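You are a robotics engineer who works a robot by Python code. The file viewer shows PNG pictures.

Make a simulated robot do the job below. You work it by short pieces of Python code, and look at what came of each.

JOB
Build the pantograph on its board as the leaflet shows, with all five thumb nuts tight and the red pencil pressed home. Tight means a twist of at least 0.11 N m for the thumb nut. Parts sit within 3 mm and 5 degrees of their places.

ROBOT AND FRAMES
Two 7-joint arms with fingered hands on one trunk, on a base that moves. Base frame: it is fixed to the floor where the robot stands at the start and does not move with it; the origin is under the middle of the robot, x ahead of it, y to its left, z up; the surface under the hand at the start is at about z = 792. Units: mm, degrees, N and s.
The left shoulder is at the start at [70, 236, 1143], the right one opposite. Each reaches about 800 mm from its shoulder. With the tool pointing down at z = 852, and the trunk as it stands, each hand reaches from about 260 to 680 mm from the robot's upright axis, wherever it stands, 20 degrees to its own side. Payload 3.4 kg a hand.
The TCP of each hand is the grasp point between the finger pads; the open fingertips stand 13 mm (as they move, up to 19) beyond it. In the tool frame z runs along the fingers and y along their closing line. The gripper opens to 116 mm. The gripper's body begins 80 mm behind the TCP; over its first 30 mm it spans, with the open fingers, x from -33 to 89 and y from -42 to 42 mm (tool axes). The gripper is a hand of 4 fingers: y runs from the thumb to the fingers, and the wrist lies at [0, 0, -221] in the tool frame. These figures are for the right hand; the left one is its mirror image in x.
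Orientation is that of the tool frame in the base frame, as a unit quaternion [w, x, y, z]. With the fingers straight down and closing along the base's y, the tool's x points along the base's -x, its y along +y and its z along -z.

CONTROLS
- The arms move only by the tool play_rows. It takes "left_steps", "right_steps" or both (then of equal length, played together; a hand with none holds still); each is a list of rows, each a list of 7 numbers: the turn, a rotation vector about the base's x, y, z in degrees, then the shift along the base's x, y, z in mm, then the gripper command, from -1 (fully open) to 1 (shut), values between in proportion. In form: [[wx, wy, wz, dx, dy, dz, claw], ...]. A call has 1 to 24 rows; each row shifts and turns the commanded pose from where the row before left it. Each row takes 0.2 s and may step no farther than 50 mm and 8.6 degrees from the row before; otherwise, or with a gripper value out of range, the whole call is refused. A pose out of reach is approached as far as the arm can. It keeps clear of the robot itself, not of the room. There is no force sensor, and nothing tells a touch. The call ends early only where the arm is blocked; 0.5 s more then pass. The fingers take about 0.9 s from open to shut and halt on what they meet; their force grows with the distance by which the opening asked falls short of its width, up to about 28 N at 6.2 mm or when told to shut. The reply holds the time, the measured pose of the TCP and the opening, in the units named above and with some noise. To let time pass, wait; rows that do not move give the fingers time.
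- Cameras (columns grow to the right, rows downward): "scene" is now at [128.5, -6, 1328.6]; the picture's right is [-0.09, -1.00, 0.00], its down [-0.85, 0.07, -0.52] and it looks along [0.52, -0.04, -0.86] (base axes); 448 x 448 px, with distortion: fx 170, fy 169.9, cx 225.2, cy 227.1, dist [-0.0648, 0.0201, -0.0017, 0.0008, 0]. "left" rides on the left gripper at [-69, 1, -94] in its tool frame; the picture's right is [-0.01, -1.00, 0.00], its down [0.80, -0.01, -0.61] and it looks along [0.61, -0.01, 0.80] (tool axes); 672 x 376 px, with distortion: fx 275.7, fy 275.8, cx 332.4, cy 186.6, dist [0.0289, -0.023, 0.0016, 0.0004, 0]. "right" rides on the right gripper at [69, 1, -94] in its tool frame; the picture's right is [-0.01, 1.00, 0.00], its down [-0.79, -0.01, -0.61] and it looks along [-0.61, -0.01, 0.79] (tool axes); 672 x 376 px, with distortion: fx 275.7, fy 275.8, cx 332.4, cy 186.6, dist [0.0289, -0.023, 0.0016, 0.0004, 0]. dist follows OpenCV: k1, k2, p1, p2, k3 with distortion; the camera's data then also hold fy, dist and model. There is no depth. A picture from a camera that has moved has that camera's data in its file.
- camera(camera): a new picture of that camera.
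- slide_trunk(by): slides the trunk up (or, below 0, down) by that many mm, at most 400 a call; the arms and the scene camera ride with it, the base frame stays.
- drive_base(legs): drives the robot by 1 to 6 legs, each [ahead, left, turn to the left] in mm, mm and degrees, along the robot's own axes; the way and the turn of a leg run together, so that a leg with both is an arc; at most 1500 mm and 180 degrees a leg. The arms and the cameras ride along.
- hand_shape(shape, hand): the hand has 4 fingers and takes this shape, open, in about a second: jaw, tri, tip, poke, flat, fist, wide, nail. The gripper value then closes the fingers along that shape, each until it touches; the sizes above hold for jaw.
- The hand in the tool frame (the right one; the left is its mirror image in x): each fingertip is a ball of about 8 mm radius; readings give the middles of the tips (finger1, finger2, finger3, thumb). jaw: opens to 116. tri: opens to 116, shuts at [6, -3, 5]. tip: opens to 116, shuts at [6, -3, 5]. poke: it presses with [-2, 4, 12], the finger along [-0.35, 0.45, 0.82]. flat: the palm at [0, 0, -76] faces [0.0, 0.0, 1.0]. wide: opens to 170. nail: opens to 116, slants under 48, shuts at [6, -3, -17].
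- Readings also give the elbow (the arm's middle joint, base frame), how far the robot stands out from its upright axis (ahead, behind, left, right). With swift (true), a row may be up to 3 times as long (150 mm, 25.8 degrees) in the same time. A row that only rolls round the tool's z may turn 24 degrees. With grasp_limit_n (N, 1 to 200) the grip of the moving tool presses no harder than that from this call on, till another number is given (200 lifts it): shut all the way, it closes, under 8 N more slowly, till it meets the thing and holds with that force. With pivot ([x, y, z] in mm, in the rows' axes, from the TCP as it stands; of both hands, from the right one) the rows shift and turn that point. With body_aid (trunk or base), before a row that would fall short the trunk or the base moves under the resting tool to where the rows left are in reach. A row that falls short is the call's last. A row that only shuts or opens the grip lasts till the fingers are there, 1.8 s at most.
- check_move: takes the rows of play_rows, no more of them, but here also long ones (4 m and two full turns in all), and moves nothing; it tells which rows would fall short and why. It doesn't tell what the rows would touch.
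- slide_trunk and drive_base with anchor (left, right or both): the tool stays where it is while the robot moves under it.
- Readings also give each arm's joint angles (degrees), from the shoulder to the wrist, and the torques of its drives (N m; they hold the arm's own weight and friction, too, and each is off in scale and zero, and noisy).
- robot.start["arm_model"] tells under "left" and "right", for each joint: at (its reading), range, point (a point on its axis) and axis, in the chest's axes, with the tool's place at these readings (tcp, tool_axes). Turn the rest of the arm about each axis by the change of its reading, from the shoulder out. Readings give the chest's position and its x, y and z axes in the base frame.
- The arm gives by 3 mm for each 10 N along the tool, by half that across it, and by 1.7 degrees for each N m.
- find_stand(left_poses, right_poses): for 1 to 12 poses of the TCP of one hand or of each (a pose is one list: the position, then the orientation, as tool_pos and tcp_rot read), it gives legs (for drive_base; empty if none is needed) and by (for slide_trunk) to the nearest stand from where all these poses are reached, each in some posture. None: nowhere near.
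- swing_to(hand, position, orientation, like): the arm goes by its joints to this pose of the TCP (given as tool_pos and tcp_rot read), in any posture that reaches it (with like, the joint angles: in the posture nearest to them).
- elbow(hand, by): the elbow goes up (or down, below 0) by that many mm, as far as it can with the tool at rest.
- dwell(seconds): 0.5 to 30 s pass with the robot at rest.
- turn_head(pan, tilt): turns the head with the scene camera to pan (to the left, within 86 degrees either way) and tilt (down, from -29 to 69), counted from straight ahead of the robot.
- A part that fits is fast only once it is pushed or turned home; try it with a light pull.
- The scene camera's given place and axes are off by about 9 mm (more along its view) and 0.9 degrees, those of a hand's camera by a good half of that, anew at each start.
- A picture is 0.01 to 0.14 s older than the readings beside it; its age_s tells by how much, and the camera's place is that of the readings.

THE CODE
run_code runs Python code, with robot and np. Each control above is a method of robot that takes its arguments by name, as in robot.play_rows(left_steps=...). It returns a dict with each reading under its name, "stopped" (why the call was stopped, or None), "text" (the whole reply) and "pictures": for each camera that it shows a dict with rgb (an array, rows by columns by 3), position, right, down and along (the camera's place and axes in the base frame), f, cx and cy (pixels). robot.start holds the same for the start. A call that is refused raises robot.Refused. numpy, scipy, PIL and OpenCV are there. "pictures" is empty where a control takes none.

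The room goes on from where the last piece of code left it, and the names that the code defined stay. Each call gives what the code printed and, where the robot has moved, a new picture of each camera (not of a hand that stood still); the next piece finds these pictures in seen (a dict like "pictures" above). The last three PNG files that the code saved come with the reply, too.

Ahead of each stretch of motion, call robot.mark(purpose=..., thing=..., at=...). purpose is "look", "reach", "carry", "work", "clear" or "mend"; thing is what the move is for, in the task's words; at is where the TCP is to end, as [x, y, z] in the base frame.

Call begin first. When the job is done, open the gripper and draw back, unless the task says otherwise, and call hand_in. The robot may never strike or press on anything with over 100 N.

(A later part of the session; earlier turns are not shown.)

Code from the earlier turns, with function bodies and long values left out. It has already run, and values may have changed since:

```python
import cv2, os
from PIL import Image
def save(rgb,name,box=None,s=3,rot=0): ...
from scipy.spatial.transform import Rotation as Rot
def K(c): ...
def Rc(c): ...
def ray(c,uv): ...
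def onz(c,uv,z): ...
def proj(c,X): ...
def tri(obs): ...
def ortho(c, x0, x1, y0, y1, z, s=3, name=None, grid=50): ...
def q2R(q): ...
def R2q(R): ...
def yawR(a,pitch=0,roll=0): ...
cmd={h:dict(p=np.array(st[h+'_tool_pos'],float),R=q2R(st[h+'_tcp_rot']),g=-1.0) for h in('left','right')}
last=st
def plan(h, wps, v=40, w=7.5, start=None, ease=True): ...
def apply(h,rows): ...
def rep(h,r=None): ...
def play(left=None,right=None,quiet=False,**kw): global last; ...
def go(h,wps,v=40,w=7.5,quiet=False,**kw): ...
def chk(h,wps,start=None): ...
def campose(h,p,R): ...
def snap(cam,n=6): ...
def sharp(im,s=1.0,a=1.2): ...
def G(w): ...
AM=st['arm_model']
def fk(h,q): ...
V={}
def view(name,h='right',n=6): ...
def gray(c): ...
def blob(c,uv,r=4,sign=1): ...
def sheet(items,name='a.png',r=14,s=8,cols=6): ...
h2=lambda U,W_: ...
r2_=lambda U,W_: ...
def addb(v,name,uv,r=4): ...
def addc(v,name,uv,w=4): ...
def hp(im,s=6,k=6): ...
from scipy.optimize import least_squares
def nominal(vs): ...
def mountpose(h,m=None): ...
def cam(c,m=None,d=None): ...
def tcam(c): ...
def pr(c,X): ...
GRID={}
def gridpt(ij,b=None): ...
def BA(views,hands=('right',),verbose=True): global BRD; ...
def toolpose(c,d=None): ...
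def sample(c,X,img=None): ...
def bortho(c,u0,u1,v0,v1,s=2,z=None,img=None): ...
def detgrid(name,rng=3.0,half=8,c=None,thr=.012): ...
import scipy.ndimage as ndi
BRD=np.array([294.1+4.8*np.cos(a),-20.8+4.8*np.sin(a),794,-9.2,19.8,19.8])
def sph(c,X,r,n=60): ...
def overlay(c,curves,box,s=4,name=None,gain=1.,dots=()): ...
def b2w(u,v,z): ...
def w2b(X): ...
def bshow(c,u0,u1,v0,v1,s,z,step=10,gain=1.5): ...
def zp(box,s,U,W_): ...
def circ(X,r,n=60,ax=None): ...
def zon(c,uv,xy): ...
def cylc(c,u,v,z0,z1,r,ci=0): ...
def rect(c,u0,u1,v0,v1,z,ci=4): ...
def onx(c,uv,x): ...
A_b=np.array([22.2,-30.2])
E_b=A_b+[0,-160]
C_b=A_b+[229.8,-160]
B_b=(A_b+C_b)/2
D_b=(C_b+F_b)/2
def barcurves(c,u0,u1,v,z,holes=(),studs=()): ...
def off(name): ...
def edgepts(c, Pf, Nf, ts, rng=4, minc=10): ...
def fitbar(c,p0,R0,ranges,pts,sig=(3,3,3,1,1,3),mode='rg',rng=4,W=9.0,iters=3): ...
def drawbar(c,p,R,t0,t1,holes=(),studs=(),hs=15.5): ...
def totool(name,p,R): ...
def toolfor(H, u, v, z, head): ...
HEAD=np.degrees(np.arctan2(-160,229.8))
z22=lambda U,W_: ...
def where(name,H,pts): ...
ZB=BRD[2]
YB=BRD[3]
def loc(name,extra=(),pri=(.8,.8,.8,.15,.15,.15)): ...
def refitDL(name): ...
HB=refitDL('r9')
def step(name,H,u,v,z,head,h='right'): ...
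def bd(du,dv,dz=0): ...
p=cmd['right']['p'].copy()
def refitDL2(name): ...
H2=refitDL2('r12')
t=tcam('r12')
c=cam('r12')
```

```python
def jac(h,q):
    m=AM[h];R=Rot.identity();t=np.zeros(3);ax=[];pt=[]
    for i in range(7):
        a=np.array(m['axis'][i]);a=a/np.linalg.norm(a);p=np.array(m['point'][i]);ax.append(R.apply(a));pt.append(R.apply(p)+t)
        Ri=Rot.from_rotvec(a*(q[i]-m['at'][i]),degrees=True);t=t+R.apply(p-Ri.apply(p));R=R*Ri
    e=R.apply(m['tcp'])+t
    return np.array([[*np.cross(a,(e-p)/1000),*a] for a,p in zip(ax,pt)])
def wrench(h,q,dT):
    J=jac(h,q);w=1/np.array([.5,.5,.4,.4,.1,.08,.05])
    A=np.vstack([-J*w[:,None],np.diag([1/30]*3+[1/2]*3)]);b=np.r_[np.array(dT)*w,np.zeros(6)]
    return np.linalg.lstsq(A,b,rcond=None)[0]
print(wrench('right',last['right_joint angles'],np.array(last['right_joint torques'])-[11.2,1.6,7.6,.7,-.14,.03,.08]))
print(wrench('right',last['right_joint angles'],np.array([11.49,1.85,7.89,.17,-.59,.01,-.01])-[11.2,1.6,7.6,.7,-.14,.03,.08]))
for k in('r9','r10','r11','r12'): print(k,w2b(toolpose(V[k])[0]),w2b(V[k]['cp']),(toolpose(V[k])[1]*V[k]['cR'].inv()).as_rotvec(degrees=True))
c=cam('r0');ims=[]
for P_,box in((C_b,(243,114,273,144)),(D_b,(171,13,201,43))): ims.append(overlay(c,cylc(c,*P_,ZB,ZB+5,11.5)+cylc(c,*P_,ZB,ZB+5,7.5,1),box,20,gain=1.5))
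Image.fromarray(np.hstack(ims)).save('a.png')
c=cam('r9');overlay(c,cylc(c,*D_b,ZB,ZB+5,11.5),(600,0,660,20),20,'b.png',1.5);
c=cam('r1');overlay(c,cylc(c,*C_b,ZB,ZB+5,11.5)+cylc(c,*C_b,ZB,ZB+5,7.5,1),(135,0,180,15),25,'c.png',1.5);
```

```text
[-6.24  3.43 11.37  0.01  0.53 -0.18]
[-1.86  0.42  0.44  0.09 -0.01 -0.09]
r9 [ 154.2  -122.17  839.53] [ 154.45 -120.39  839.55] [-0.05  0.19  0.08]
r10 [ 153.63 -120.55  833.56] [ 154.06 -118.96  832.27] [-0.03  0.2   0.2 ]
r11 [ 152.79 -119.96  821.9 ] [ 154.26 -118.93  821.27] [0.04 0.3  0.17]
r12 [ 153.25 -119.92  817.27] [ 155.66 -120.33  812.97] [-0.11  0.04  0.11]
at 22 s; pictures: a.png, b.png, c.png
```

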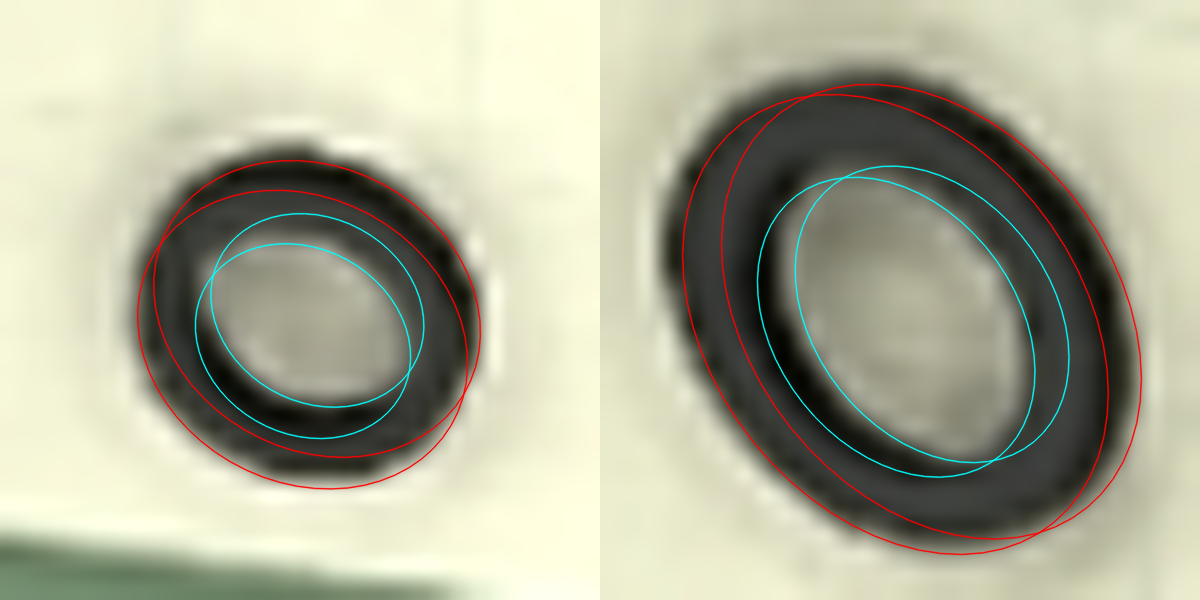

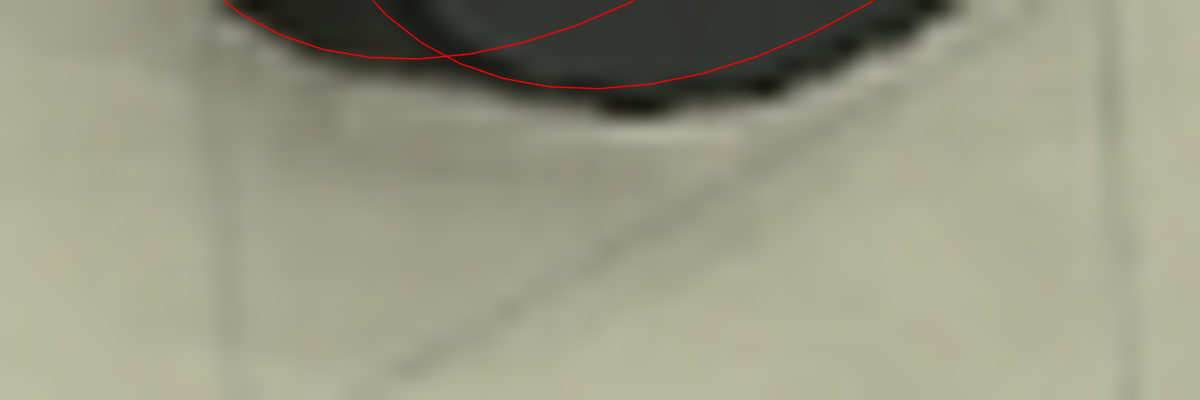

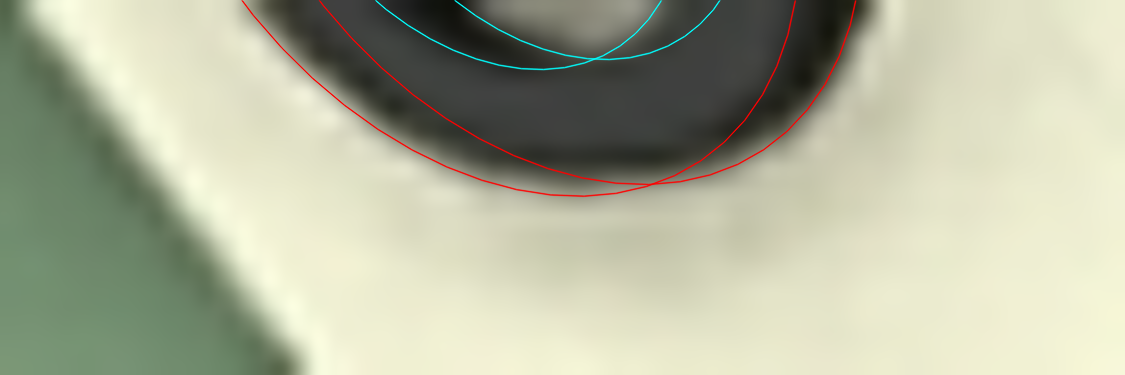

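```python
def support(c,X,r,dirs):  # outline of a horizontal circle in the picture
    return pr(c,circ(X,r,180))
def radial_edges(c,ctr,rad_fn,angs,rng=2.5,sign=0,minc=6,img=None):
    g=c['rgb'].astype('f4').mean(2) if img is None else img;out=[]
    for a in angs:
        n=np.array([np.cos(a),np.sin(a)]);r0=rad_fn(a);s=np.arange(-rng-2,rng+2.01,.25);pts=ctr+(r0+s)[:,None]*n
        if pts[:,1].min()<0 or pts[:,0].max()>671 or pts[:,0].min()<0 or pts[:,1].max()>375: continue
        pf=cv2.remap(g,pts[None,:,0].astype('f4'),pts[None,:,1].astype('f4'),cv2.INTER_CUBIC)[0]
        d=ndi.gaussian_filter1d(pf,2,axis=0,order=1)*4
        d=np.linalg.norm(d,axis=1) if d.ndim>1 else (d*sign if sign else np.abs(d))
        k=np.argmax(np.where(np.abs(s)<=rng,d,-99))
        if d[k]<minc or abs(s[k])>=rng: continue
        out.append(ctr+(r0+s[k]+.125*(d[k-1]-d[k+1])/(d[k-1]-2*d[k]+d[k+1]))*n)
    return np.array(out)
def polyrad(poly,ctr):
    d=poly-ctr;a=np.arctan2(d[:,1],d[:,0]);o=np.argsort(a);r=np.hypot(*d.T)
    return lambda x:np.interp(x,a[o],r[o],period=2*np.pi)
def hull(P_): return cv2.convexHull(P_.astype('f4'))[:,0].astype(float)
def dense(poly,n=6): 
    q=np.vstack([poly,poly[:1]]);return np.vstack([np.linspace(a,b,max(2,int(np.linalg.norm(a-b)*4)),endpoint=False) for a,b in zip(q[:-1],q[1:])])
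def sil(c,X,h,r): return dense(hull(np.vstack([pr(c,circ(X,r,120)),pr(c,circ(X+[0,0,h],r,120))])))
def ringrad(c,X,h,r,ctr,inner):
    if not inner: return polyrad(sil(c,X,h,r),ctr)
    f1=polyrad(pr(c,circ(X,r,120)),ctr);f2=polyrad(pr(c,circ(X+[0,0,h],r,120)),ctr);return lambda a:np.minimum(f1(a),f2(a))
angs=np.linspace(-np.pi,np.pi,48,endpoint=False);DAT=[]
for k,i,P_,inn in[('r0',0,C_b,1),('r0',1,D_b,1),('r1',0,C_b,1),('r9',1,D_b,0)]:
    c=cam(k);X=b2w(*P_,ZB);ctr=pr(c,X+[0,0,2.5])[0]
    for inner in([0,1] if inn else[0]):
        e=radial_edges(c,ctr,ringrad(c,X,5,7.5 if inner else 11.7,ctr,inner),angs,2.2,-1 if inner else 1)
        if len(e): DAT.append((c,i,inner,ctr,e))
def f(x):
    r=[]
    for c,i,inner,ctr,e in DAT:
        d=e-ctr;r.append(ringrad(c,b2w(*x[2*i:2*i+2],ZB),x[4],x[5+inner],ctr,inner)(np.arctan2(d[:,1],d[:,0]))-np.hypot(*d.T))
    return np.concatenate(r)
s=least_squares(f,np.r_[C_b,D_b,5,11.7,7.5],diff_step=1e-4,loss='soft_l1',f_scale=.3);print(s.x,s.fun.std(),[len(d[4]) for d in DAT])
Cf,Df=s.x[:2],s.x[2:4]
DAT2=[]
for k in('r3','r8'):
    c=cam(k);X=b2w(*E_b,ZB);ctr=pr(c,X+[0,0,6])[0];DAT2.append((c,0,0,ctr,radial_edges(c,ctr,ringrad(c,X,12,8,ctr,0),angs,2.2,1)))
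def f2(x): return np.concatenate([ringrad(c,b2w(*x[:2],ZB),x[2],x[3],ctr,0)(np.arctan2(*(e-ctr).T[::-1]))-np.hypot(*(e-ctr).T) for c,i,inner,ctr,e in DAT2])
s=least_squares(f2,np.r_[E_b,12,8],diff_step=1e-4,loss='soft_l1',f_scale=.3);print('E',s.x,s.fun.std());Ef=s.x[:2]
print(np.linalg.norm(Cf-Df),np.linalg.norm(Ef-Df),np.linalg.norm(Cf-A_b),'A from parallelogram',Cf+2*(Ef-Df))
```

```text
[ 251.47 -190.53  136.72 -270.78    5.2    11.77    7.62] 0.13264779559342185 [48, 48, 48, 48, 12, 2]
E [  22.09 -190.33   11.98    8.44] 0.12112120155739567
140.02335784599913 140.04374938767472 279.7731877017212 A from parallelogram [ 22.21 -29.63]
at 22 s; pictures: none, as the robot has not moved
```

```python
C_b=Cf.copy();D_b=Df.copy();E_b=Ef.copy();A_b=np.array([22.15,-30.05]);B_b=(A_b+C_b)/2;F_b=2*D_b-C_b
HEAD=np.degrees(np.arctan2(*(C_b-A_b)[::-1]))
def en(head):
    a=np.radians(BRD[3]+head);return np.array([np.cos(a),np.sin(a),0]),np.array([-np.sin(a),np.cos(a),0])
e,n=en(HEAD);Z=np.array([0,0,1.]);rz=lambda a:Rot.from_euler('z',a,degrees=True)
T0=np.array([11.2,1.6,7.6,.7,-.14,.03,.08])
def force(T0,h='right'): 
    w=wrench(h,last[h+'_joint angles'],np.array(last[h+'_joint torques'])-T0);print('F along,lat,z',round(w[:3]@e,1),round(w[:3]@n,1),round(w[2],1),'M',w[3:]);return w
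robot.mark(purpose='mend',thing='dark long bar',at=toolfor(HB,*B_b,ZB+20,HEAD)[0].tolist())
p=cmd['right']['p'].copy();R=cmd['right']['R']
go('right',[(p-1.6*e+2.6*Z,None,None),(p-3*e-.35*n+2.6*Z,rz(-.12)*R,None),(p-3*e-.35*n+.8*Z,None,None)],v=3);view('r13');loc('r13');force(T0)
H2=refitDL2('r13');print(where('r13',H2,[[-140,0,-4],[140,0,-20]]),w2b(toolpose(V['r13'])[0]))
t=tcam('r13');c=cam('r13');overlay(t,drawbar(t,*HB,-152,85,[-140],[0])+cylc(c,*A_b,ZB+20,ZB+32,2.5,1),(280,190,390,376),6,'a.png',1.8);
```

```text
right t 22.8 pos [ 429.3 -163.8  817.3] err [-0.94 -0.93  3.53] rerr [-0.29  0.    0.38] w 13.0 J [  76.3   46.7  -93.3  108.3 -102.7   81.5   16.9] T [9.93, 2.68, 6.59, 0.32, -0.86, -0.22, 0.03] stop None
r13 grid 36 d [ 1.11  0.24 -0.06  0.02 -0.03 -0.09] rms 0.37 sd [0.06 0.07 0.06 0.05 0.05 0.02]
F along,lat,z -1.0 3.0 4.6 M [-0.52  1.05 -0.06]
n 115 edge rms 0.21 pts [-0.   -0.01] x [-0.4  -0.11  0.15  0.06 -1.35 -0.2 ] sd [0.37 0.03 0.31 0.36 0.26 0.03]
[array([ 21.54, -28.67, 806.34]), array([ 251.12, -189.54,  797.94])] [ 153.02 -119.77  817.53]
at 23 s; pictures: scene, a.png
```

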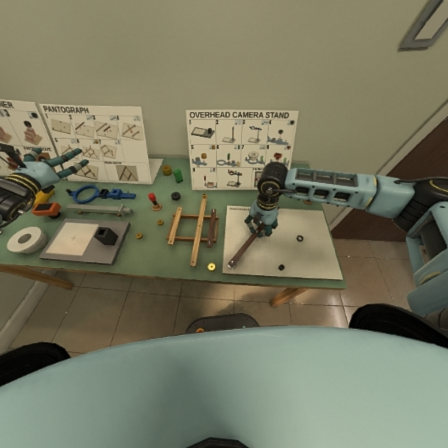

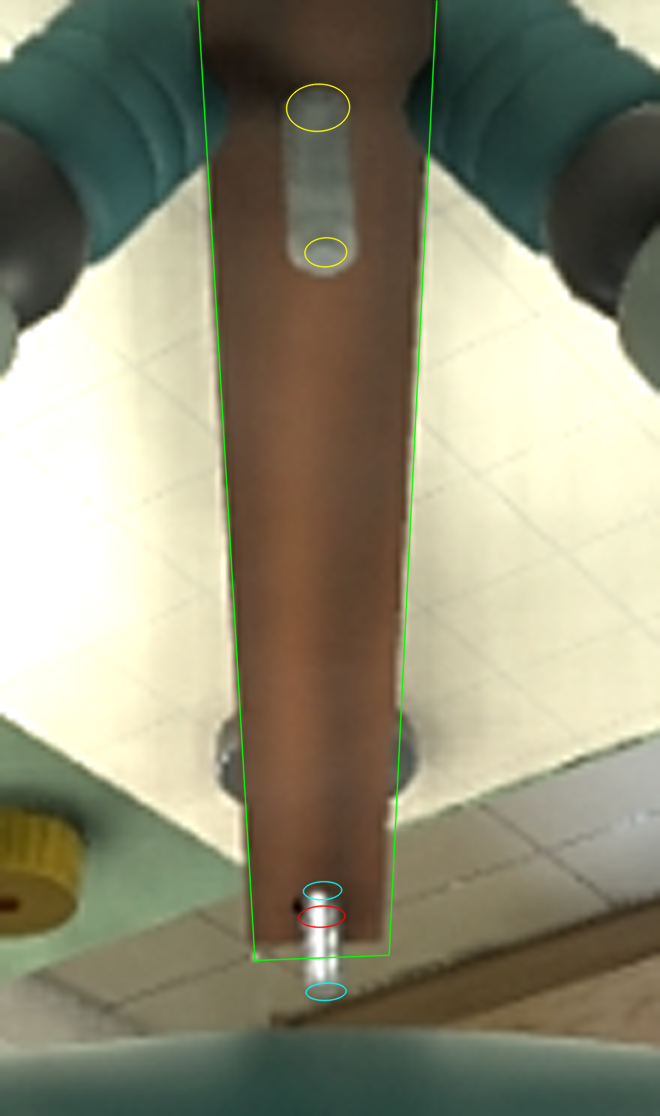

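```python
ims=[]
c8,c9=cam('r8'),cam('r9')
X,er=tri([(c8,z22(266,83)),(cam('r2'),zp((70,0),5,679,179))]);print('DS far tip',w2b(X),er);dsf=w2b(X)
for c,box in((c8,(100,0,190,60)),(c9,(0,165,90,225))):
    cv=cylc(c,229,50,784,800,7)+cylc(c,229,50,805,820,2.5,2)+rect(c,215,241,41,59,805)+rect(c,215,241,41,59,800,1)
    ims.append(np.vstack([overlay(c,[],box,8.5,gain=2),overlay(c,cv,box,8.5,gain=2)]))
Image.fromarray(np.hstack(ims)).save('a.png')
S3=snap('scene',10);save(sharp(S3['rgb']),'b.png',(215,185,315,280),12)
```

```text
DS far tip [228.96  50.15 820.29] [array([0.5, 0.3]), array([-0.3, -0. ])]
at 23 s; pictures: a.png, b.png
```

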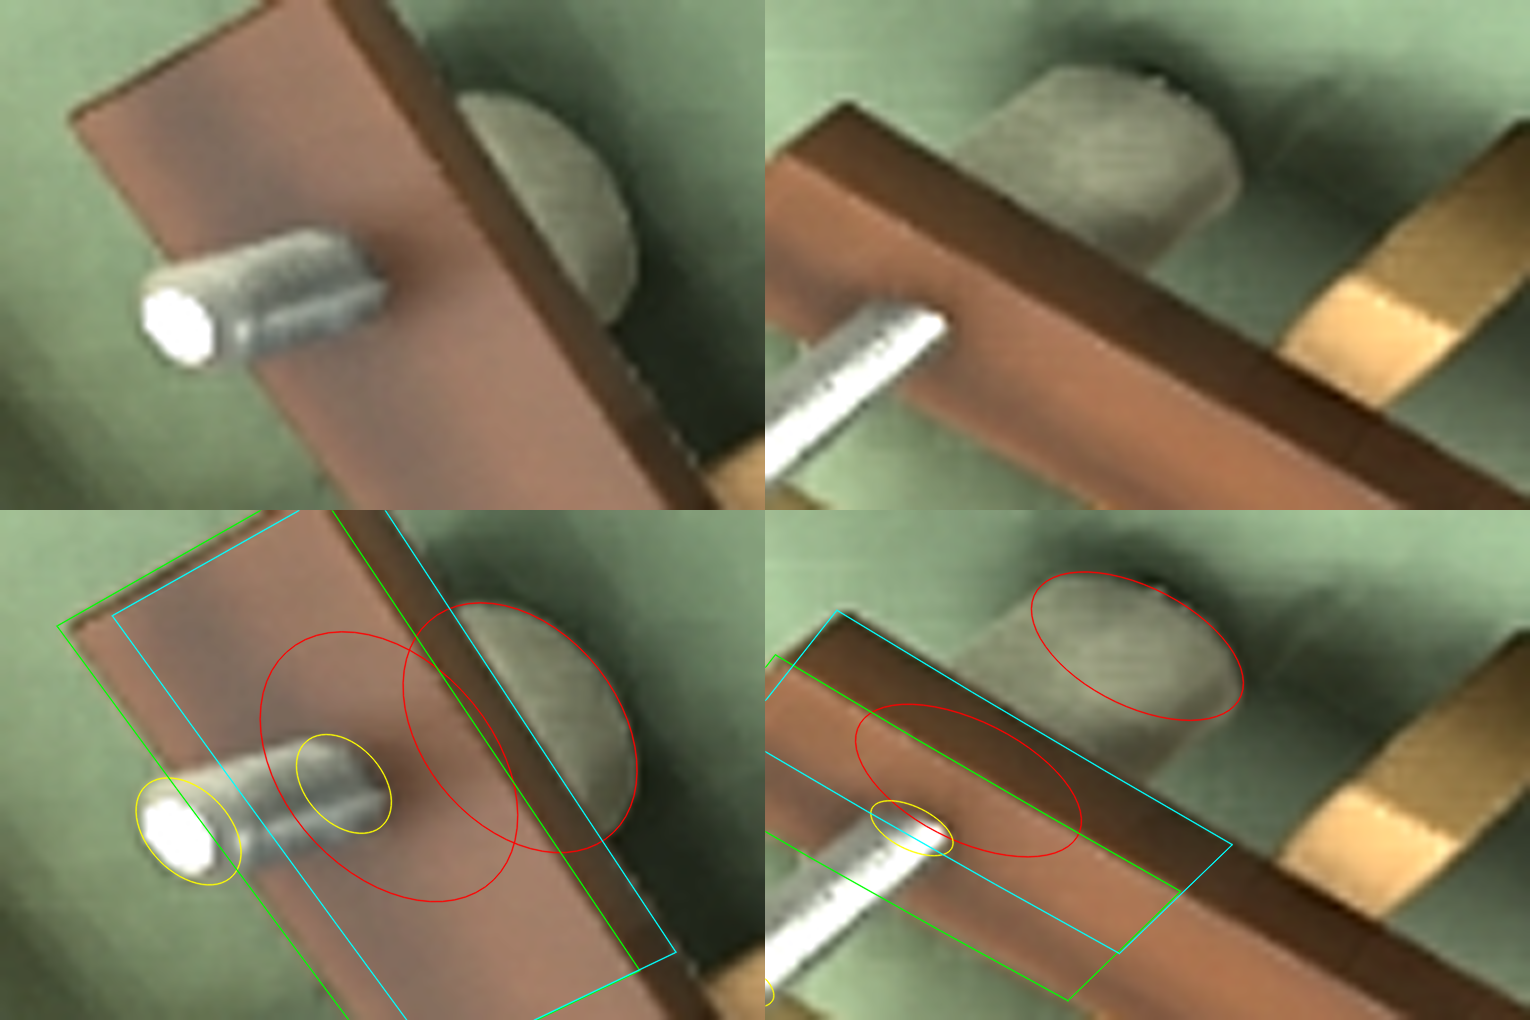

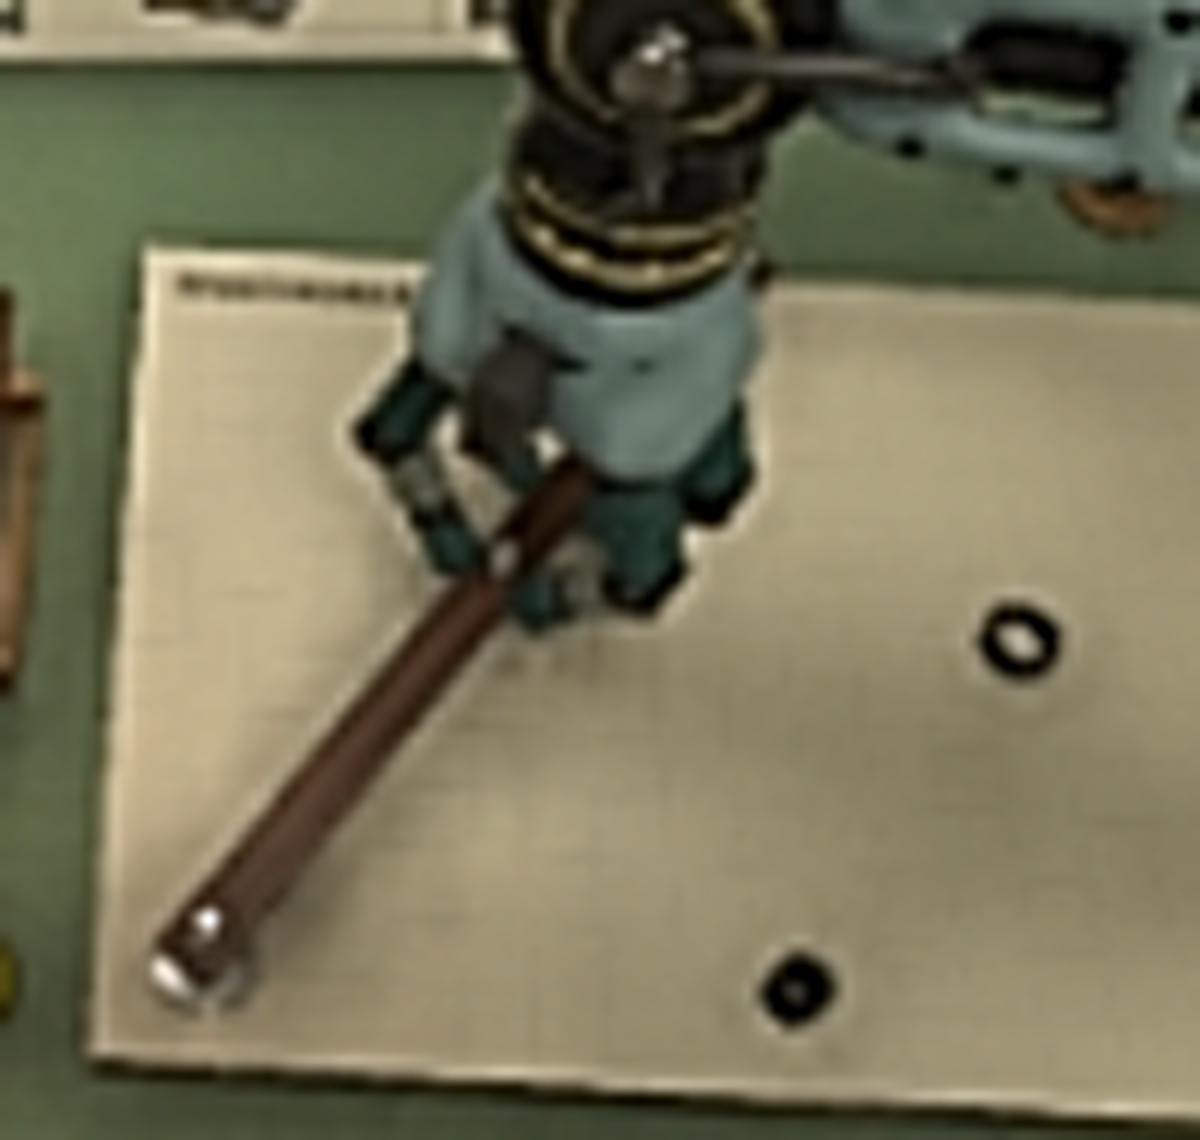

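```python
def siledge(c,P0,P1,ts,out,rng=3):
    # outline against the green table: step in R-G; 'out' is a 3D direction pointing off the bar
    img=c['rgb'].astype('f4');res=[]
    for t in ts:
        X=P0+(P1-P0)*t;Y=X-c['position']
        if Y@c['along']<.6*np.linalg.norm(Y): continue
        p=pr(c,X)[0];q=pr(c,X+(P1-P0)*.002)[0];tg=(q-p)/np.linalg.norm(q-p);n=np.array([-tg[1],tg[0]])
        if (pr(c,X+out)[0]-p)@n<0: n=-n
        if not(8<p[0]<663 and 8<p[1]<360): continue
        s=np.arange(-rng-3,rng+3.01,.25);pts=p+s[:,None,None]*n+np.arange(-2,3)[None,:,None]*tg
        pf=cv2.remap(img,pts[...,0].astype('f4'),pts[...,1].astype('f4'),cv2.INTER_CUBIC).mean(1)
        a=pf[:5].mean(0);b=pf[-5:].mean(0)
        if not(a[0]>1.1*a[1] and b[1]>1.08*b[0] and b[1]>1.15*b[2] and b[1]>25): continue
        g=np.linalg.norm(ndi.gaussian_filter1d(pf,2,axis=0,order=1),axis=1);gg=-ndi.gaussian_filter1d(pf[:,0]-pf[:,1],2,order=1)
        k=np.argmax(np.where(np.abs(s)<=rng,gg,-9))
        if abs(s[k])>=rng: continue
        res.append((t,p+(s[k]+.125*(gg[k-1]-gg[k+1])/(gg[k-1]-2*gg[k]+gg[k+1]))*n,n))
    return res
for nm,v0,u0,u1 in(('LL',95,10,285),('DS',50,80,238),('LS',185.5,80,238)):
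    E=[]
    for k in['r0','r1','r2','r3','r4','r5','r7','r8','r9','r10']:
        c=cam(k);cv_=w2b(c['position'])[1]
        for sd in(-1,1):
            bottom=(cv_-v0)*sd>9
            for t,q,n_ in siledge(c,b2w(u0,v0+9*sd,800 if bottom else 805.3),b2w(u1,v0+9*sd,800 if bottom else 805.3),np.linspace(0,1,50),bd(0,sd)): E.append((k,c,u0+(u1-u0)*t,sd,bottom,q,n_))
    def f(x): return np.array([(pr(c,b2w(u,x[0]+x[1]*(u-159)/100+sd*x[2],x[4] if b else x[3]))[0]-q)@n_-x[5] for k,c,u,sd,b,q,n_ in E])
    for fix in(True,False):
        s=least_squares(lambda x:np.r_[f(x),x[5]*(100 if fix else 0)],[v0,0,9,805.3,800,0],loss='soft_l1',f_scale=.3);print(nm,len(E),s.x,np.median(np.abs(s.fun)))
    print({(k,b):round(float(np.median([r for r,e_ in zip(s.fun,E) if e_[0]==k and e_[4]==b])),2) for k,b in sorted({(e_[0],e_[4]) for e_ in E})})
```

```text
LL 433 [ 94.94  -0.02   8.74 805.49 799.31   0.  ] 0.21647397895218135
LL 433 [ 94.97  -0.01   8.94 805.6  799.15   0.33] 0.25271294365057123
{('r0', np.False_): -0.21, ('r0', np.True_): 0.39, ('r1', np.False_): -0.23, ('r1', np.True_): 0.65, ('r10', np.False_): 0.12, ('r10', np.True_): -0.18, ('r2', np.False_): -0.1, ('r2', np.True_): 0.64, ('r3', np.False_): -0.36, ('r3', np.True_): -0.08, ('r4', np.False_): -0.22, ('r4', np.True_): 0.15, ('r5', np.False_): 0.37, ('r5', np.True_): -0.18, ('r7', np.False_): -0.12, ('r7', np.True_): 1.08, ('r8', np.False_): 0.23, ('r8', np.True_): -0.38, ('r9', np.False_): 0.1, ('r9', np.True_): -0.08}
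DS 460 [ 50.04   0.15   8.77 804.96 799.3    0.  ] 0.16814856773219838
DS 460 [ 50.05   0.15   8.87 804.97 799.29   0.15] 0.1669034791197486
{('r0', np.False_): -0.03, ('r0', np.True_): 0.16, ('r1', np.False_): 0.05, ('r1', np.True_): -0.07, ('r10', np.False_): -0.1, ('r10', np.True_): 0.03, ('r2', np.False_): 0.02, ('r2', np.True_): 0.05, ('r3', np.False_): -2.27, ('r3', np.True_): 0.09, ('r4', np.False_): -0.17, ('r4', np.True_): 0.24, ('r5', np.False_): 0.46, ('r5', np.True_): -0.17, ('r7', np.False_): 0.04, ('r7', np.True_): -0.18, ('r8', np.False_): 0.05, ('r8', np.True_): -0.29, ('r9', np.False_): -0.16, ('r9', np.True_): 0.02}
LS 304 [184.61  -0.35   8.95 805.31 803.29   0.  ] 0.19518866787181452
LS 304 [184.77  -0.23   9.17 805.47 802.5    0.4 ] 0.24642001358774784
{('r0', np.False_): -0.04, ('r0', np.True_): 0.95, ('r1', np.False_): -0.21, ('r1', np.True_): 0.32, ('r10', np.False_): -0.02, ('r2', np.False_): 0.05, ('r2', np.True_): 0.82, ('r3', np.False_): 0.21, ('r3', np.True_): 0.35, ('r4', np.False_): 0.64, ('r4', np.True_): 0.49, ('r5', np.True_): -0.63, ('r7', np.False_): -0.07, ('r7', np.True_): -0.64, ('r8', np.False_): 0.11, ('r8', np.True_): -4.44, ('r9', np.False_): -0.06}
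at 23 s; pictures: none, as the robot has not moved
```

```python
t=tcam('r6');hole=blob(t,(333.2,342.6),4);tip=blob(t,(333.7,232.1),3,-1);c=cam('r6')
print(hole,tip,w2b(onz(c,hole,805.2)),w2b(onz(c,tip,820.3)),w2b(toolpose(V['r6'])[0]))
c=cam('r4');print(w2b(onz(c,blob(c,(323,321.5),4),805.2)),w2b(onz(c,blob(c,zp((200,0),3.5,403,748),3,-1),820.3)))
c=cam('r5');print(w2b(onz(c,blob(c,zp((200,0),3.3,448,1083),4),805.2)),w2b(onz(c,blob(c,zp((200,0),3.3,434,708),3,-1),820.3)))
def tipc(t,uv): return blob(t,uv,3,-1)
for k in('r7','r10'):
    t=tcam(k);hole=blob(t,(333.2,342.6),4);tip=tipc(t,(333.7,232.1))
    HBn=fitbar(t,*HB,[(-148,-22),(5,22),(50,80)],[([-140,0,0],hole),([0,0,15.1],tip)],sig=(3,3,3,1,1,3),W=8.85);print(k,HBn[0],HBn[1].as_euler('xyz',degrees=True))
print(where('r10',HBn,[[-140,0,-6],[140,0,-22]]))
for k in('r12','r13'):
    t=tcam(k);tip=tipc(t,(333.7,232.5))
    H2=fitbar(t,*HBn,[(-148,-22),(5,22),(50,80)],[([0,0,15.1],tip)],sig=(1,2,.3,1,1.5,2),W=8.85);print(k,tip,where(k,H2,[[-140,0,-6],[140,0,-22]]))
Image.fromarray(np.hstack([overlay(V[k],[],(318,195,350,245),14,gain=2.2) for k in('r7','r13')]+[overlay(V['r13'],[],(318,320,350,370),14,gain=1.6)])).save('a.png')
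```

```text
[333.23 342.6 ] [333.75 232.24] [ -9.73 145.92 805.2 ] [127.6 145.2 820.3] [147.39 146.33 807.7 ]
[ -9.62 147.51 805.2 ] [128.89 147.43 820.3 ]
[-10.41 143.57 805.2 ] [128.27 145.78 820.3 ]
n 116 edge rms 0.16 pts [-0.12  0.03  0.01 -0.  ] x [ 1.29 -0.03 -1.85 -0.07 -0.43  0.01] sd [0.38 0.03 0.31 0.37 0.1  0.02]
r7 [-18.43   0.65   1.46] [-178.73    0.77    0.43]
n 113 edge rms 0.18 pts [ 0.06 -0.03  0.02  0.02] x [ 0.87 -0.04 -1.35 -0.27 -0.29  0.1 ] sd [0.4  0.03 0.33 0.38 0.1  0.02]
r10 [-18.86   0.64   1.97] [-178.93    0.64    0.34]
[array([ 22.46, -30.98, 825.08]), array([ 252.89, -190.17,  810.39])]
n 115 edge rms 0.19 pts [-0.01 -0.02] x [-0.67 -0.05 -0.19  0.04 -0.99 -0.34] sd [0.31 0.03 0.25 0.37 0.26 0.03]
r12 [333.48 233.79] [array([ 22.31, -29.12, 806.13]), array([ 251.75, -190.14,  797.05])]
n 115 edge rms 0.21 pts [-0.04 -0.01] x [-0.25 -0.08 -0.07  0.35 -1.09 -0.29] sd [0.29 0.03 0.22 0.38 0.25 0.03]
r13 [333.62 232.91] [array([ 22.44, -29.25, 805.84]), array([ 252.04, -190.09,  797.57])]
at 23 s; pictures: a.png
```

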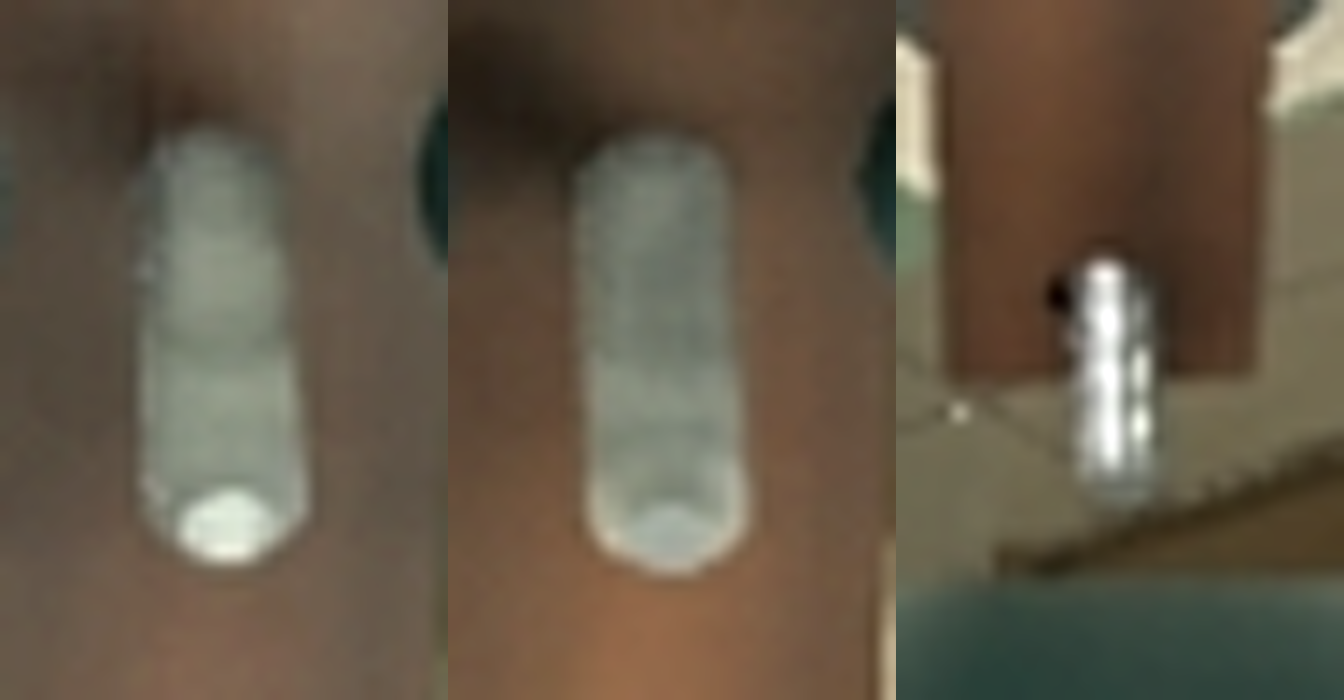

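```python
HB=HBn
def refitDL2(name,H=None):
    t=tcam(name);tip=tipc(t,(333.7,232.5))
    return fitbar(t,*HB,[(-148,-22),(5,22),(50,80)],[([0,0,15.1],tip)],sig=(1,2,.3,1,1.5,2),W=8.85)
def al(P_,Q_,head):
    d=np.array(P_[:2])-Q_;a=np.radians(head);return np.array([d[0]*np.cos(a)+d[1]*np.sin(a),-d[0]*np.sin(a)+d[1]*np.cos(a),P_[2]-ZB])
def stat(name):
    H2=refitDL2(name);w=where(name,H2,[[-140,0,-6],[140,0,-22]]);print('hole',al(w[0],A_b,HEAD),'foot',al(w[1],C_b,HEAD))
p=cmd['right']['p'].copy()
go('right',[(p+4.2*Z-.3*n,None,None)],v=3);view('r14');loc('r14');force(T0);stat('r14')
```

```text
right t 23.4 pos [ 429.2 -163.8  817.5] err [-0.83 -0.71 -0.47] rerr [-0.29  0.    0.38] w 13.0 J [  76.3   46.8  -93.3  108.5 -102.7   81.6   16.9] T [11.78, 2.76, 7.78, 0.84, -0.13, 0.12, 0.09] stop None
r14 grid 36 d [ 0.9   0.25 -0.2  -0.05 -0.05 -0.04] rms 0.37 sd [0.06 0.07 0.06 0.05 0.05 0.02]
F along,lat,z -0.7 4.2 -2.0 M [-0.69  0.5   0.01]
n 115 edge rms 0.16 pts [-0.03 -0.  ] x [-0.11 -0.19 -0.02  0.28 -0.93 -0.34] sd [0.28 0.03 0.22 0.38 0.25 0.03]
hole [-0.18  0.83 15.26] foot [0.23 0.64 6.16]
at 23 s; pictures: scene
```

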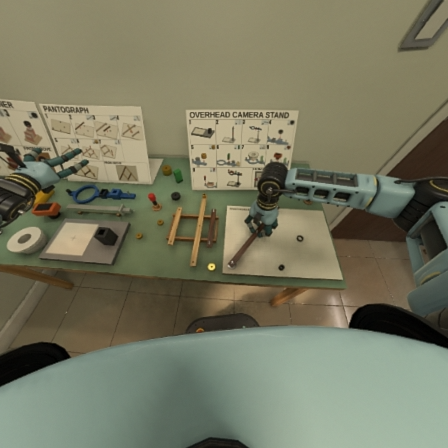

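```python
p=cmd['right']['p'].copy()
go('right',[(p+2.5*Z-.6*n,None,None)],v=3);view('r15');loc('r15');force(T0);stat('r15')
```

```text
right t 24.0 pos [ 428.9 -163.8  820.2] err [-0.71 -0.28 -0.27] rerr [-0.05  0.28  0.22] w 13.0 J [  76.6   46.9  -93.1  108.8 -102.3   81.9   16.9] T [11.91, 2.04, 8.04, 1.21, 0.03, 0.13, 0.0] stop None
r15 grid 40 d [ 0.82 -0.11 -0.16 -0.03 -0.11  0.04] rms 0.36 sd [0.06 0.06 0.06 0.05 0.04 0.02]
F along,lat,z 0.3 2.9 -2.9 M [-0.41  0.29 -0.08]
n 114 edge rms 0.21 pts [-0.03 -0.  ] x [-0.12 -0.16 -0.13  0.3  -0.03 -0.14] sd [0.3  0.03 0.23 0.38 0.26 0.03]
hole [-0.37 -0.15 20.75] foot [-0.18  0.81  6.45]
at 24 s; pictures: scene
```

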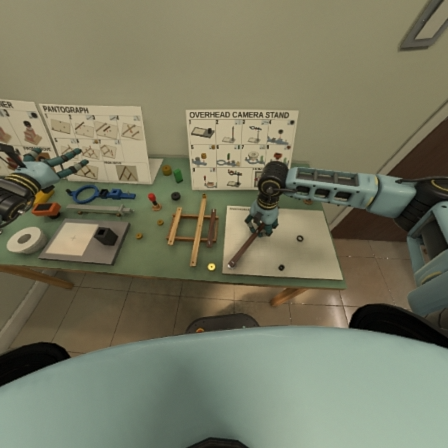

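```python
p=cmd['right']['p'].copy();R=cmd['right']['R']
go('right',[(p+1.2*Z-.5*n,rz(-.3)*R,None)],v=3);view('r16');loc('r16');force(T0);stat('r16')
```

```text
right t 24.5 pos [ 429.4 -164.6  821.8] err [ 0.14 -0.73  0.13] rerr [-0.1   0.17  0.27] w 13.0 J [  76.7   47.   -92.9  108.9 -102.1   82.2   17.3] T [11.99, 2.22, 7.91, 1.26, 0.04, 0.06, 0.08] stop None
r16 grid 43 d [ 0.61  0.39  0.34  0.04  0.   -0.06] rms 0.36 sd [0.06 0.06 0.06 0.05 0.04 0.02]
F along,lat,z 0.5 3.7 -2.8 M [-0.56  0.49  0.  ]
n 115 edge rms 0.19 pts [-0.02 -0.01] x [-0.16 -0.12 -0.02  0.25 -0.24 -0.11] sd [0.28 0.03 0.22 0.37 0.25 0.03]
hole [-0.56  0.78 21.94] foot [-0.33 -0.43  8.47]
at 24 s; pictures: scene
```

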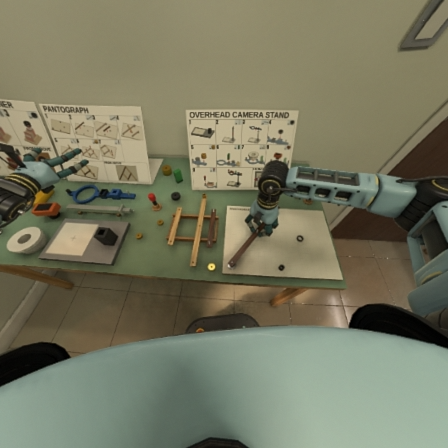

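```python
p=cmd['right']['p'].copy()
go('right',[(p-7.5*Z+.5*e+.1*n,None,None)],v=2);view('r17');loc('r17');force(T0);stat('r17')
```

```text
right t 25.5 pos [ 429.1 -166.   814. ] err [-0.59 -1.85 -0.17] rerr [-0.1   0.17  0.27] w 13.0 J [  75.9   46.9  -93.4  108.5 -102.9   81.3   17.2] T [10.57, 3.47, 6.75, 0.53, -0.39, 0.45, 0.07] stop None
r17 grid 36 d [ 0.73  1.06  0.96 -0.1  -0.06 -0.05] rms 0.38 sd [0.06 0.07 0.05 0.05 0.04 0.02]
F along,lat,z -1.2 6.0 0.6 M [-0.65  0.78 -0.01]
n 115 edge rms 0.18 pts [-0.02 -0.01] x [-0.19 -0.11 -0.16  0.12 -0.16  0.13] sd [0.3  0.03 0.24 0.37 0.25 0.02]
hole [-0.33 -0.6  14.86] foot [-0.11 -0.45  1.22]
at 26 s; pictures: scene, right
```

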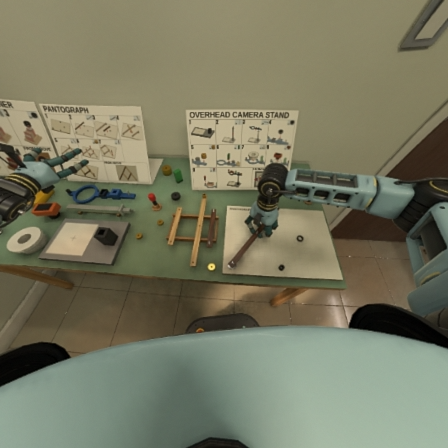

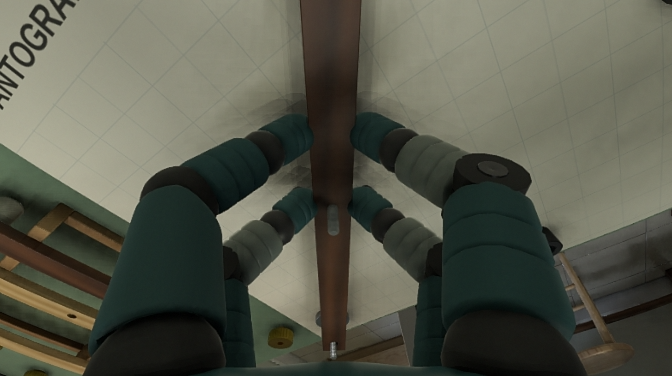

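```python
p=cmd['right']['p'].copy()
robot.mark(purpose='work',thing='dark long bar',at=(p-2*Z).tolist())
go('right',[(p-2*Z+.5*n,None,None)],v=3);force(T0)
robot.mark(purpose='clear',thing='dark long bar',at=(p+45*Z).tolist())
go('right',[(p-.5*Z+.5*n,None,G(28))]);
go('right',[(p+45*Z,None,None)],v=25);view('r18');loc('r18')
gp=b2w(174,50,806.6)
robot.mark(purpose='reach',thing='dark short bar',at=gp.tolist())
go('right',[(gp+[0,-30,55],yawR(180+YB-6),None),(gp+[1,0,25],yawR(180+YB),None)],v=38);view('r19');loc('r19')
c=cam('r18');DLp=(b2w(*B_b,ZB+22),rz(YB+HEAD))
a=overlay(c,drawbar(c,*DLp,-152,100,[-140],[0],15),(250,0,420,376),3.3,gain=1.6)
c=cam('r19');b=overlay(c,drawbar(c,b2w(159,50,805.2),rz(YB),-82,82,[],[-70,70],15),(250,0,420,376),3.3,gain=1.6)
Image.fromarray(np.hstack([a,b])).save('a.png')
```

```text
right t 25.9 pos [ 429.  -165.9  813.8] err [-1.04 -2.1   1.63] rerr [-0.1   0.17  0.27] w 13.1 J [  75.9   47.   -93.4  108.5 -103.    81.3   17.2] T [9.15, 1.74, 5.88, 0.14, -0.17, 0.12, 0.13] stop None
F along,lat,z -0.3 -0.5 5.6 M [ 0.15 -0.15  0.05]
right t 26.7 pos [ 428.5 -164.9  813.7] err [-1.54 -1.1   0.03] rerr [-0.1   0.17  0.16] w 26.3 J [  75.8   46.9  -93.4  108.5 -103.    81.3   17.2] T [11.55, 1.47, 7.78, 1.4, 0.01, 0.08, 0.12] stop None
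right t 27.7 pos [ 428.5 -165.9  857.9] err [-1.19 -1.75 -1.27] rerr [-0.25  0.11  0.06] w 28.2 J [ 81.7  48.3 -92.  111.4 -97.6  85.4  17.8] T [11.62, 0.87, 7.97, 0.41, 0.06, 0.12, 0.06] stop None
r18 grid 46 d [ 0.56  0.69  0.45  0.05 -0.06  0.02] rms 0.28 sd [0.09 0.1  0.08 0.06 0.06 0.02]
right t 29.3 pos [481.1  -0.5 831.7] err [ 1.11 -0.69  0.1 ] rerr [ 0.02  0.23 -0.31] w 28.2 J [ 79.8  13.1 -93.1  80.3 -98.8  83.  -12.3] T [13.37, 0.69, 7.56, 0.85, -0.14, -0.03, 0.11] stop None
r19 grid 22 d [-0.5   0.55 -1.11  0.03  0.    0.02] rms 0.26 sd [0.12 0.17 0.4  0.11 0.08 0.04]
at 29 s; pictures: scene, right, a.png
```

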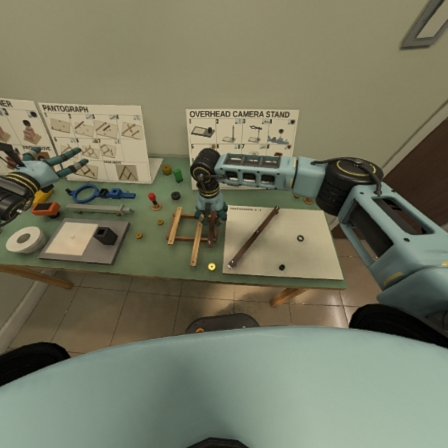

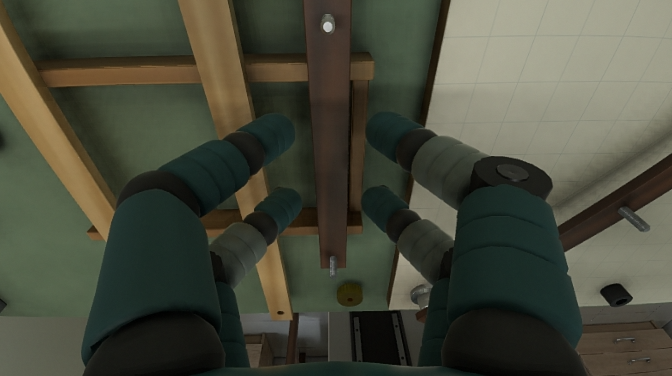

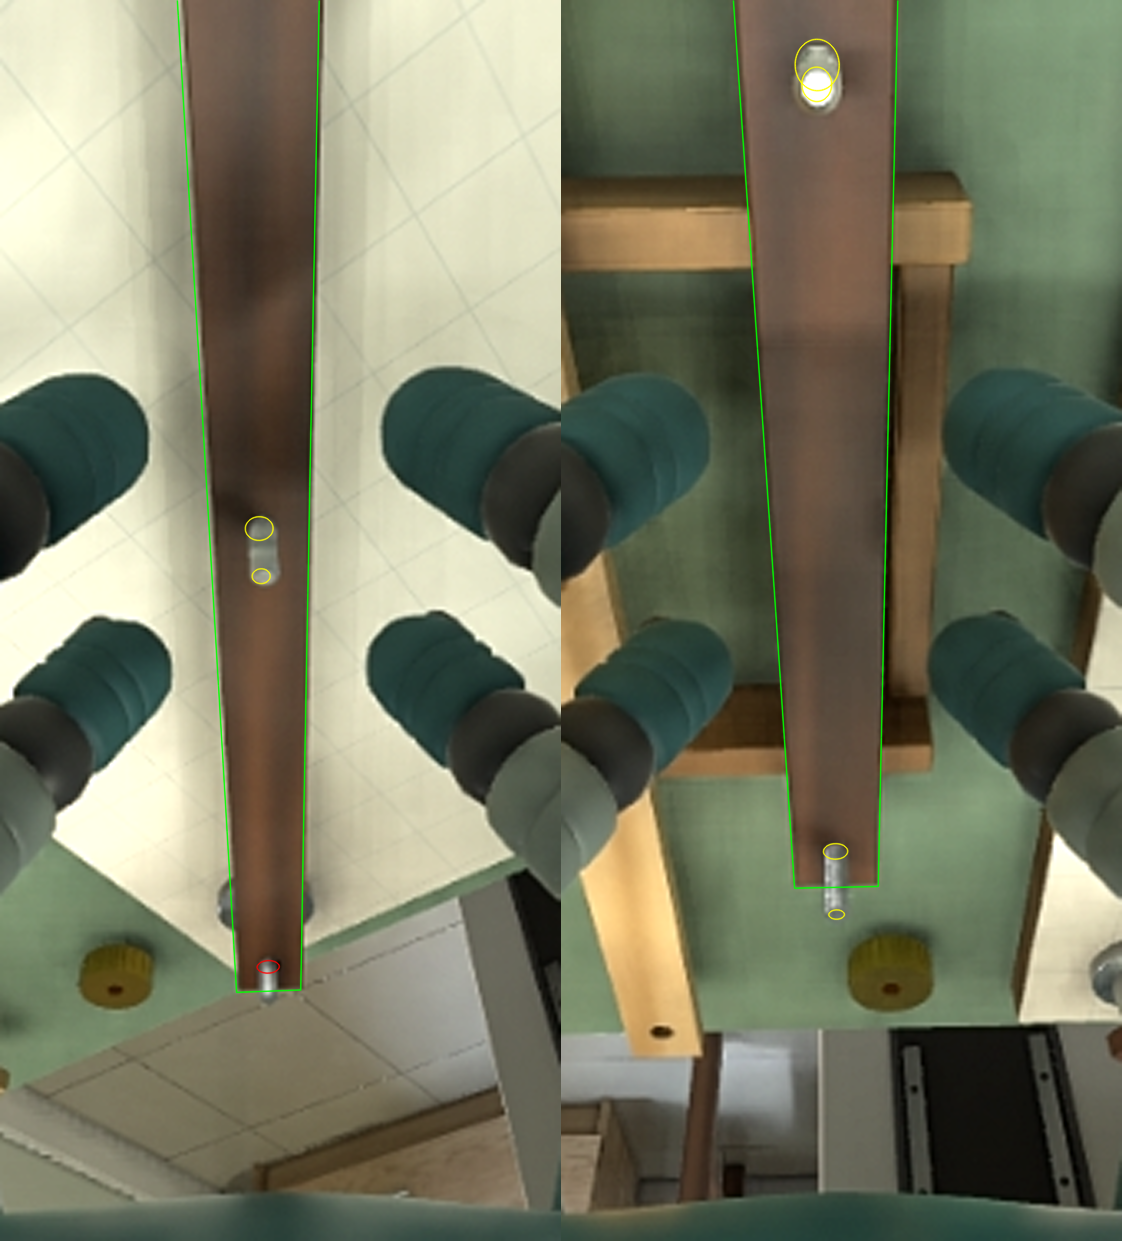

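```python
o,oR=off('r19');print(o)
robot.mark(purpose='reach',thing='dark short bar',at=gp.tolist())
go('right',[(gp+o+[0,0,8],oR*yawR(180+YB),None),(gp+o+[0,0,-.6],None,None)],v=12)
go('right',[(None,None,1.0)]);view('r20');loc('r20')
robot.mark(purpose='carry',thing='dark short bar',at=b2w(*(E_b+D_b)/2,815).tolist())
go('right',[(cmd['right']['p']+[0,0,8],None,None),(cmd['right']['p']+[0,0,52],None,None)],v=22);view('r21');loc('r21')
p0,R0_=totool('r20',b2w(159,50,805.2),rz(YB));print(p0,R0_.as_euler('xyz',degrees=True))
Image.fromarray(np.hstack([overlay(V[k],drawbar(tcam(k),p0,R0_,-82,82,[],[-70,70],15),(270,0,400,376),3.6,gain=1.7) for k in('r20','r21')])).save('a.png')
```

```text
[0.62 0.09 0.68]
right t 30.4 pos [479.6  -0.8 806.2] err [-0.01 -1.07 -0.48] rerr [-0.11  0.15  0.01] w 28.2 J [  77.6   12.7  -94.8   79.  -100.9   80.4  -12.9] T [13.25, -0.49, 7.55, 0.67, -0.13, -0.06, 0.01] stop None
right t 31.7 pos [479.6  -0.9 806.2] err [-0.01 -1.17 -0.48] rerr [-0.12  0.03  0.01] w 16.1 J [  77.6   12.7  -94.8   79.  -100.9   80.4  -12.9] T [13.91, -0.28, 7.63, 0.63, -0.05, 0.01, 0.1] stop None
r20 grid 16 d [ 0.02 -0.61 -0.06 -0.03 -0.04 -0.07] rms 0.33 sd [0.12 0.19 0.37 0.12 0.08 0.04]
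right t 32.9 pos [479.8  -0.7 858.5] err [ 0.19 -0.97 -0.18] rerr [-0.12  0.03  0.01] w 16.1 J [ 82.3  13.8 -91.5  82.1 -97.3  85.6 -12. ] T [14.16, -0.29, 7.94, 0.1, 0.02, 0.08, 0.03] stop None
r21 grid 35 d [ 0.36  0.34 -0.52 -0.03 -0.01  0.05] rms 0.22 sd [0.13 0.15 0.36 0.09 0.07 0.03]
[-15.08  -1.64   0.37] [-179.92   -0.2     0.19]
at 33 s; pictures: scene, right, a.png
```

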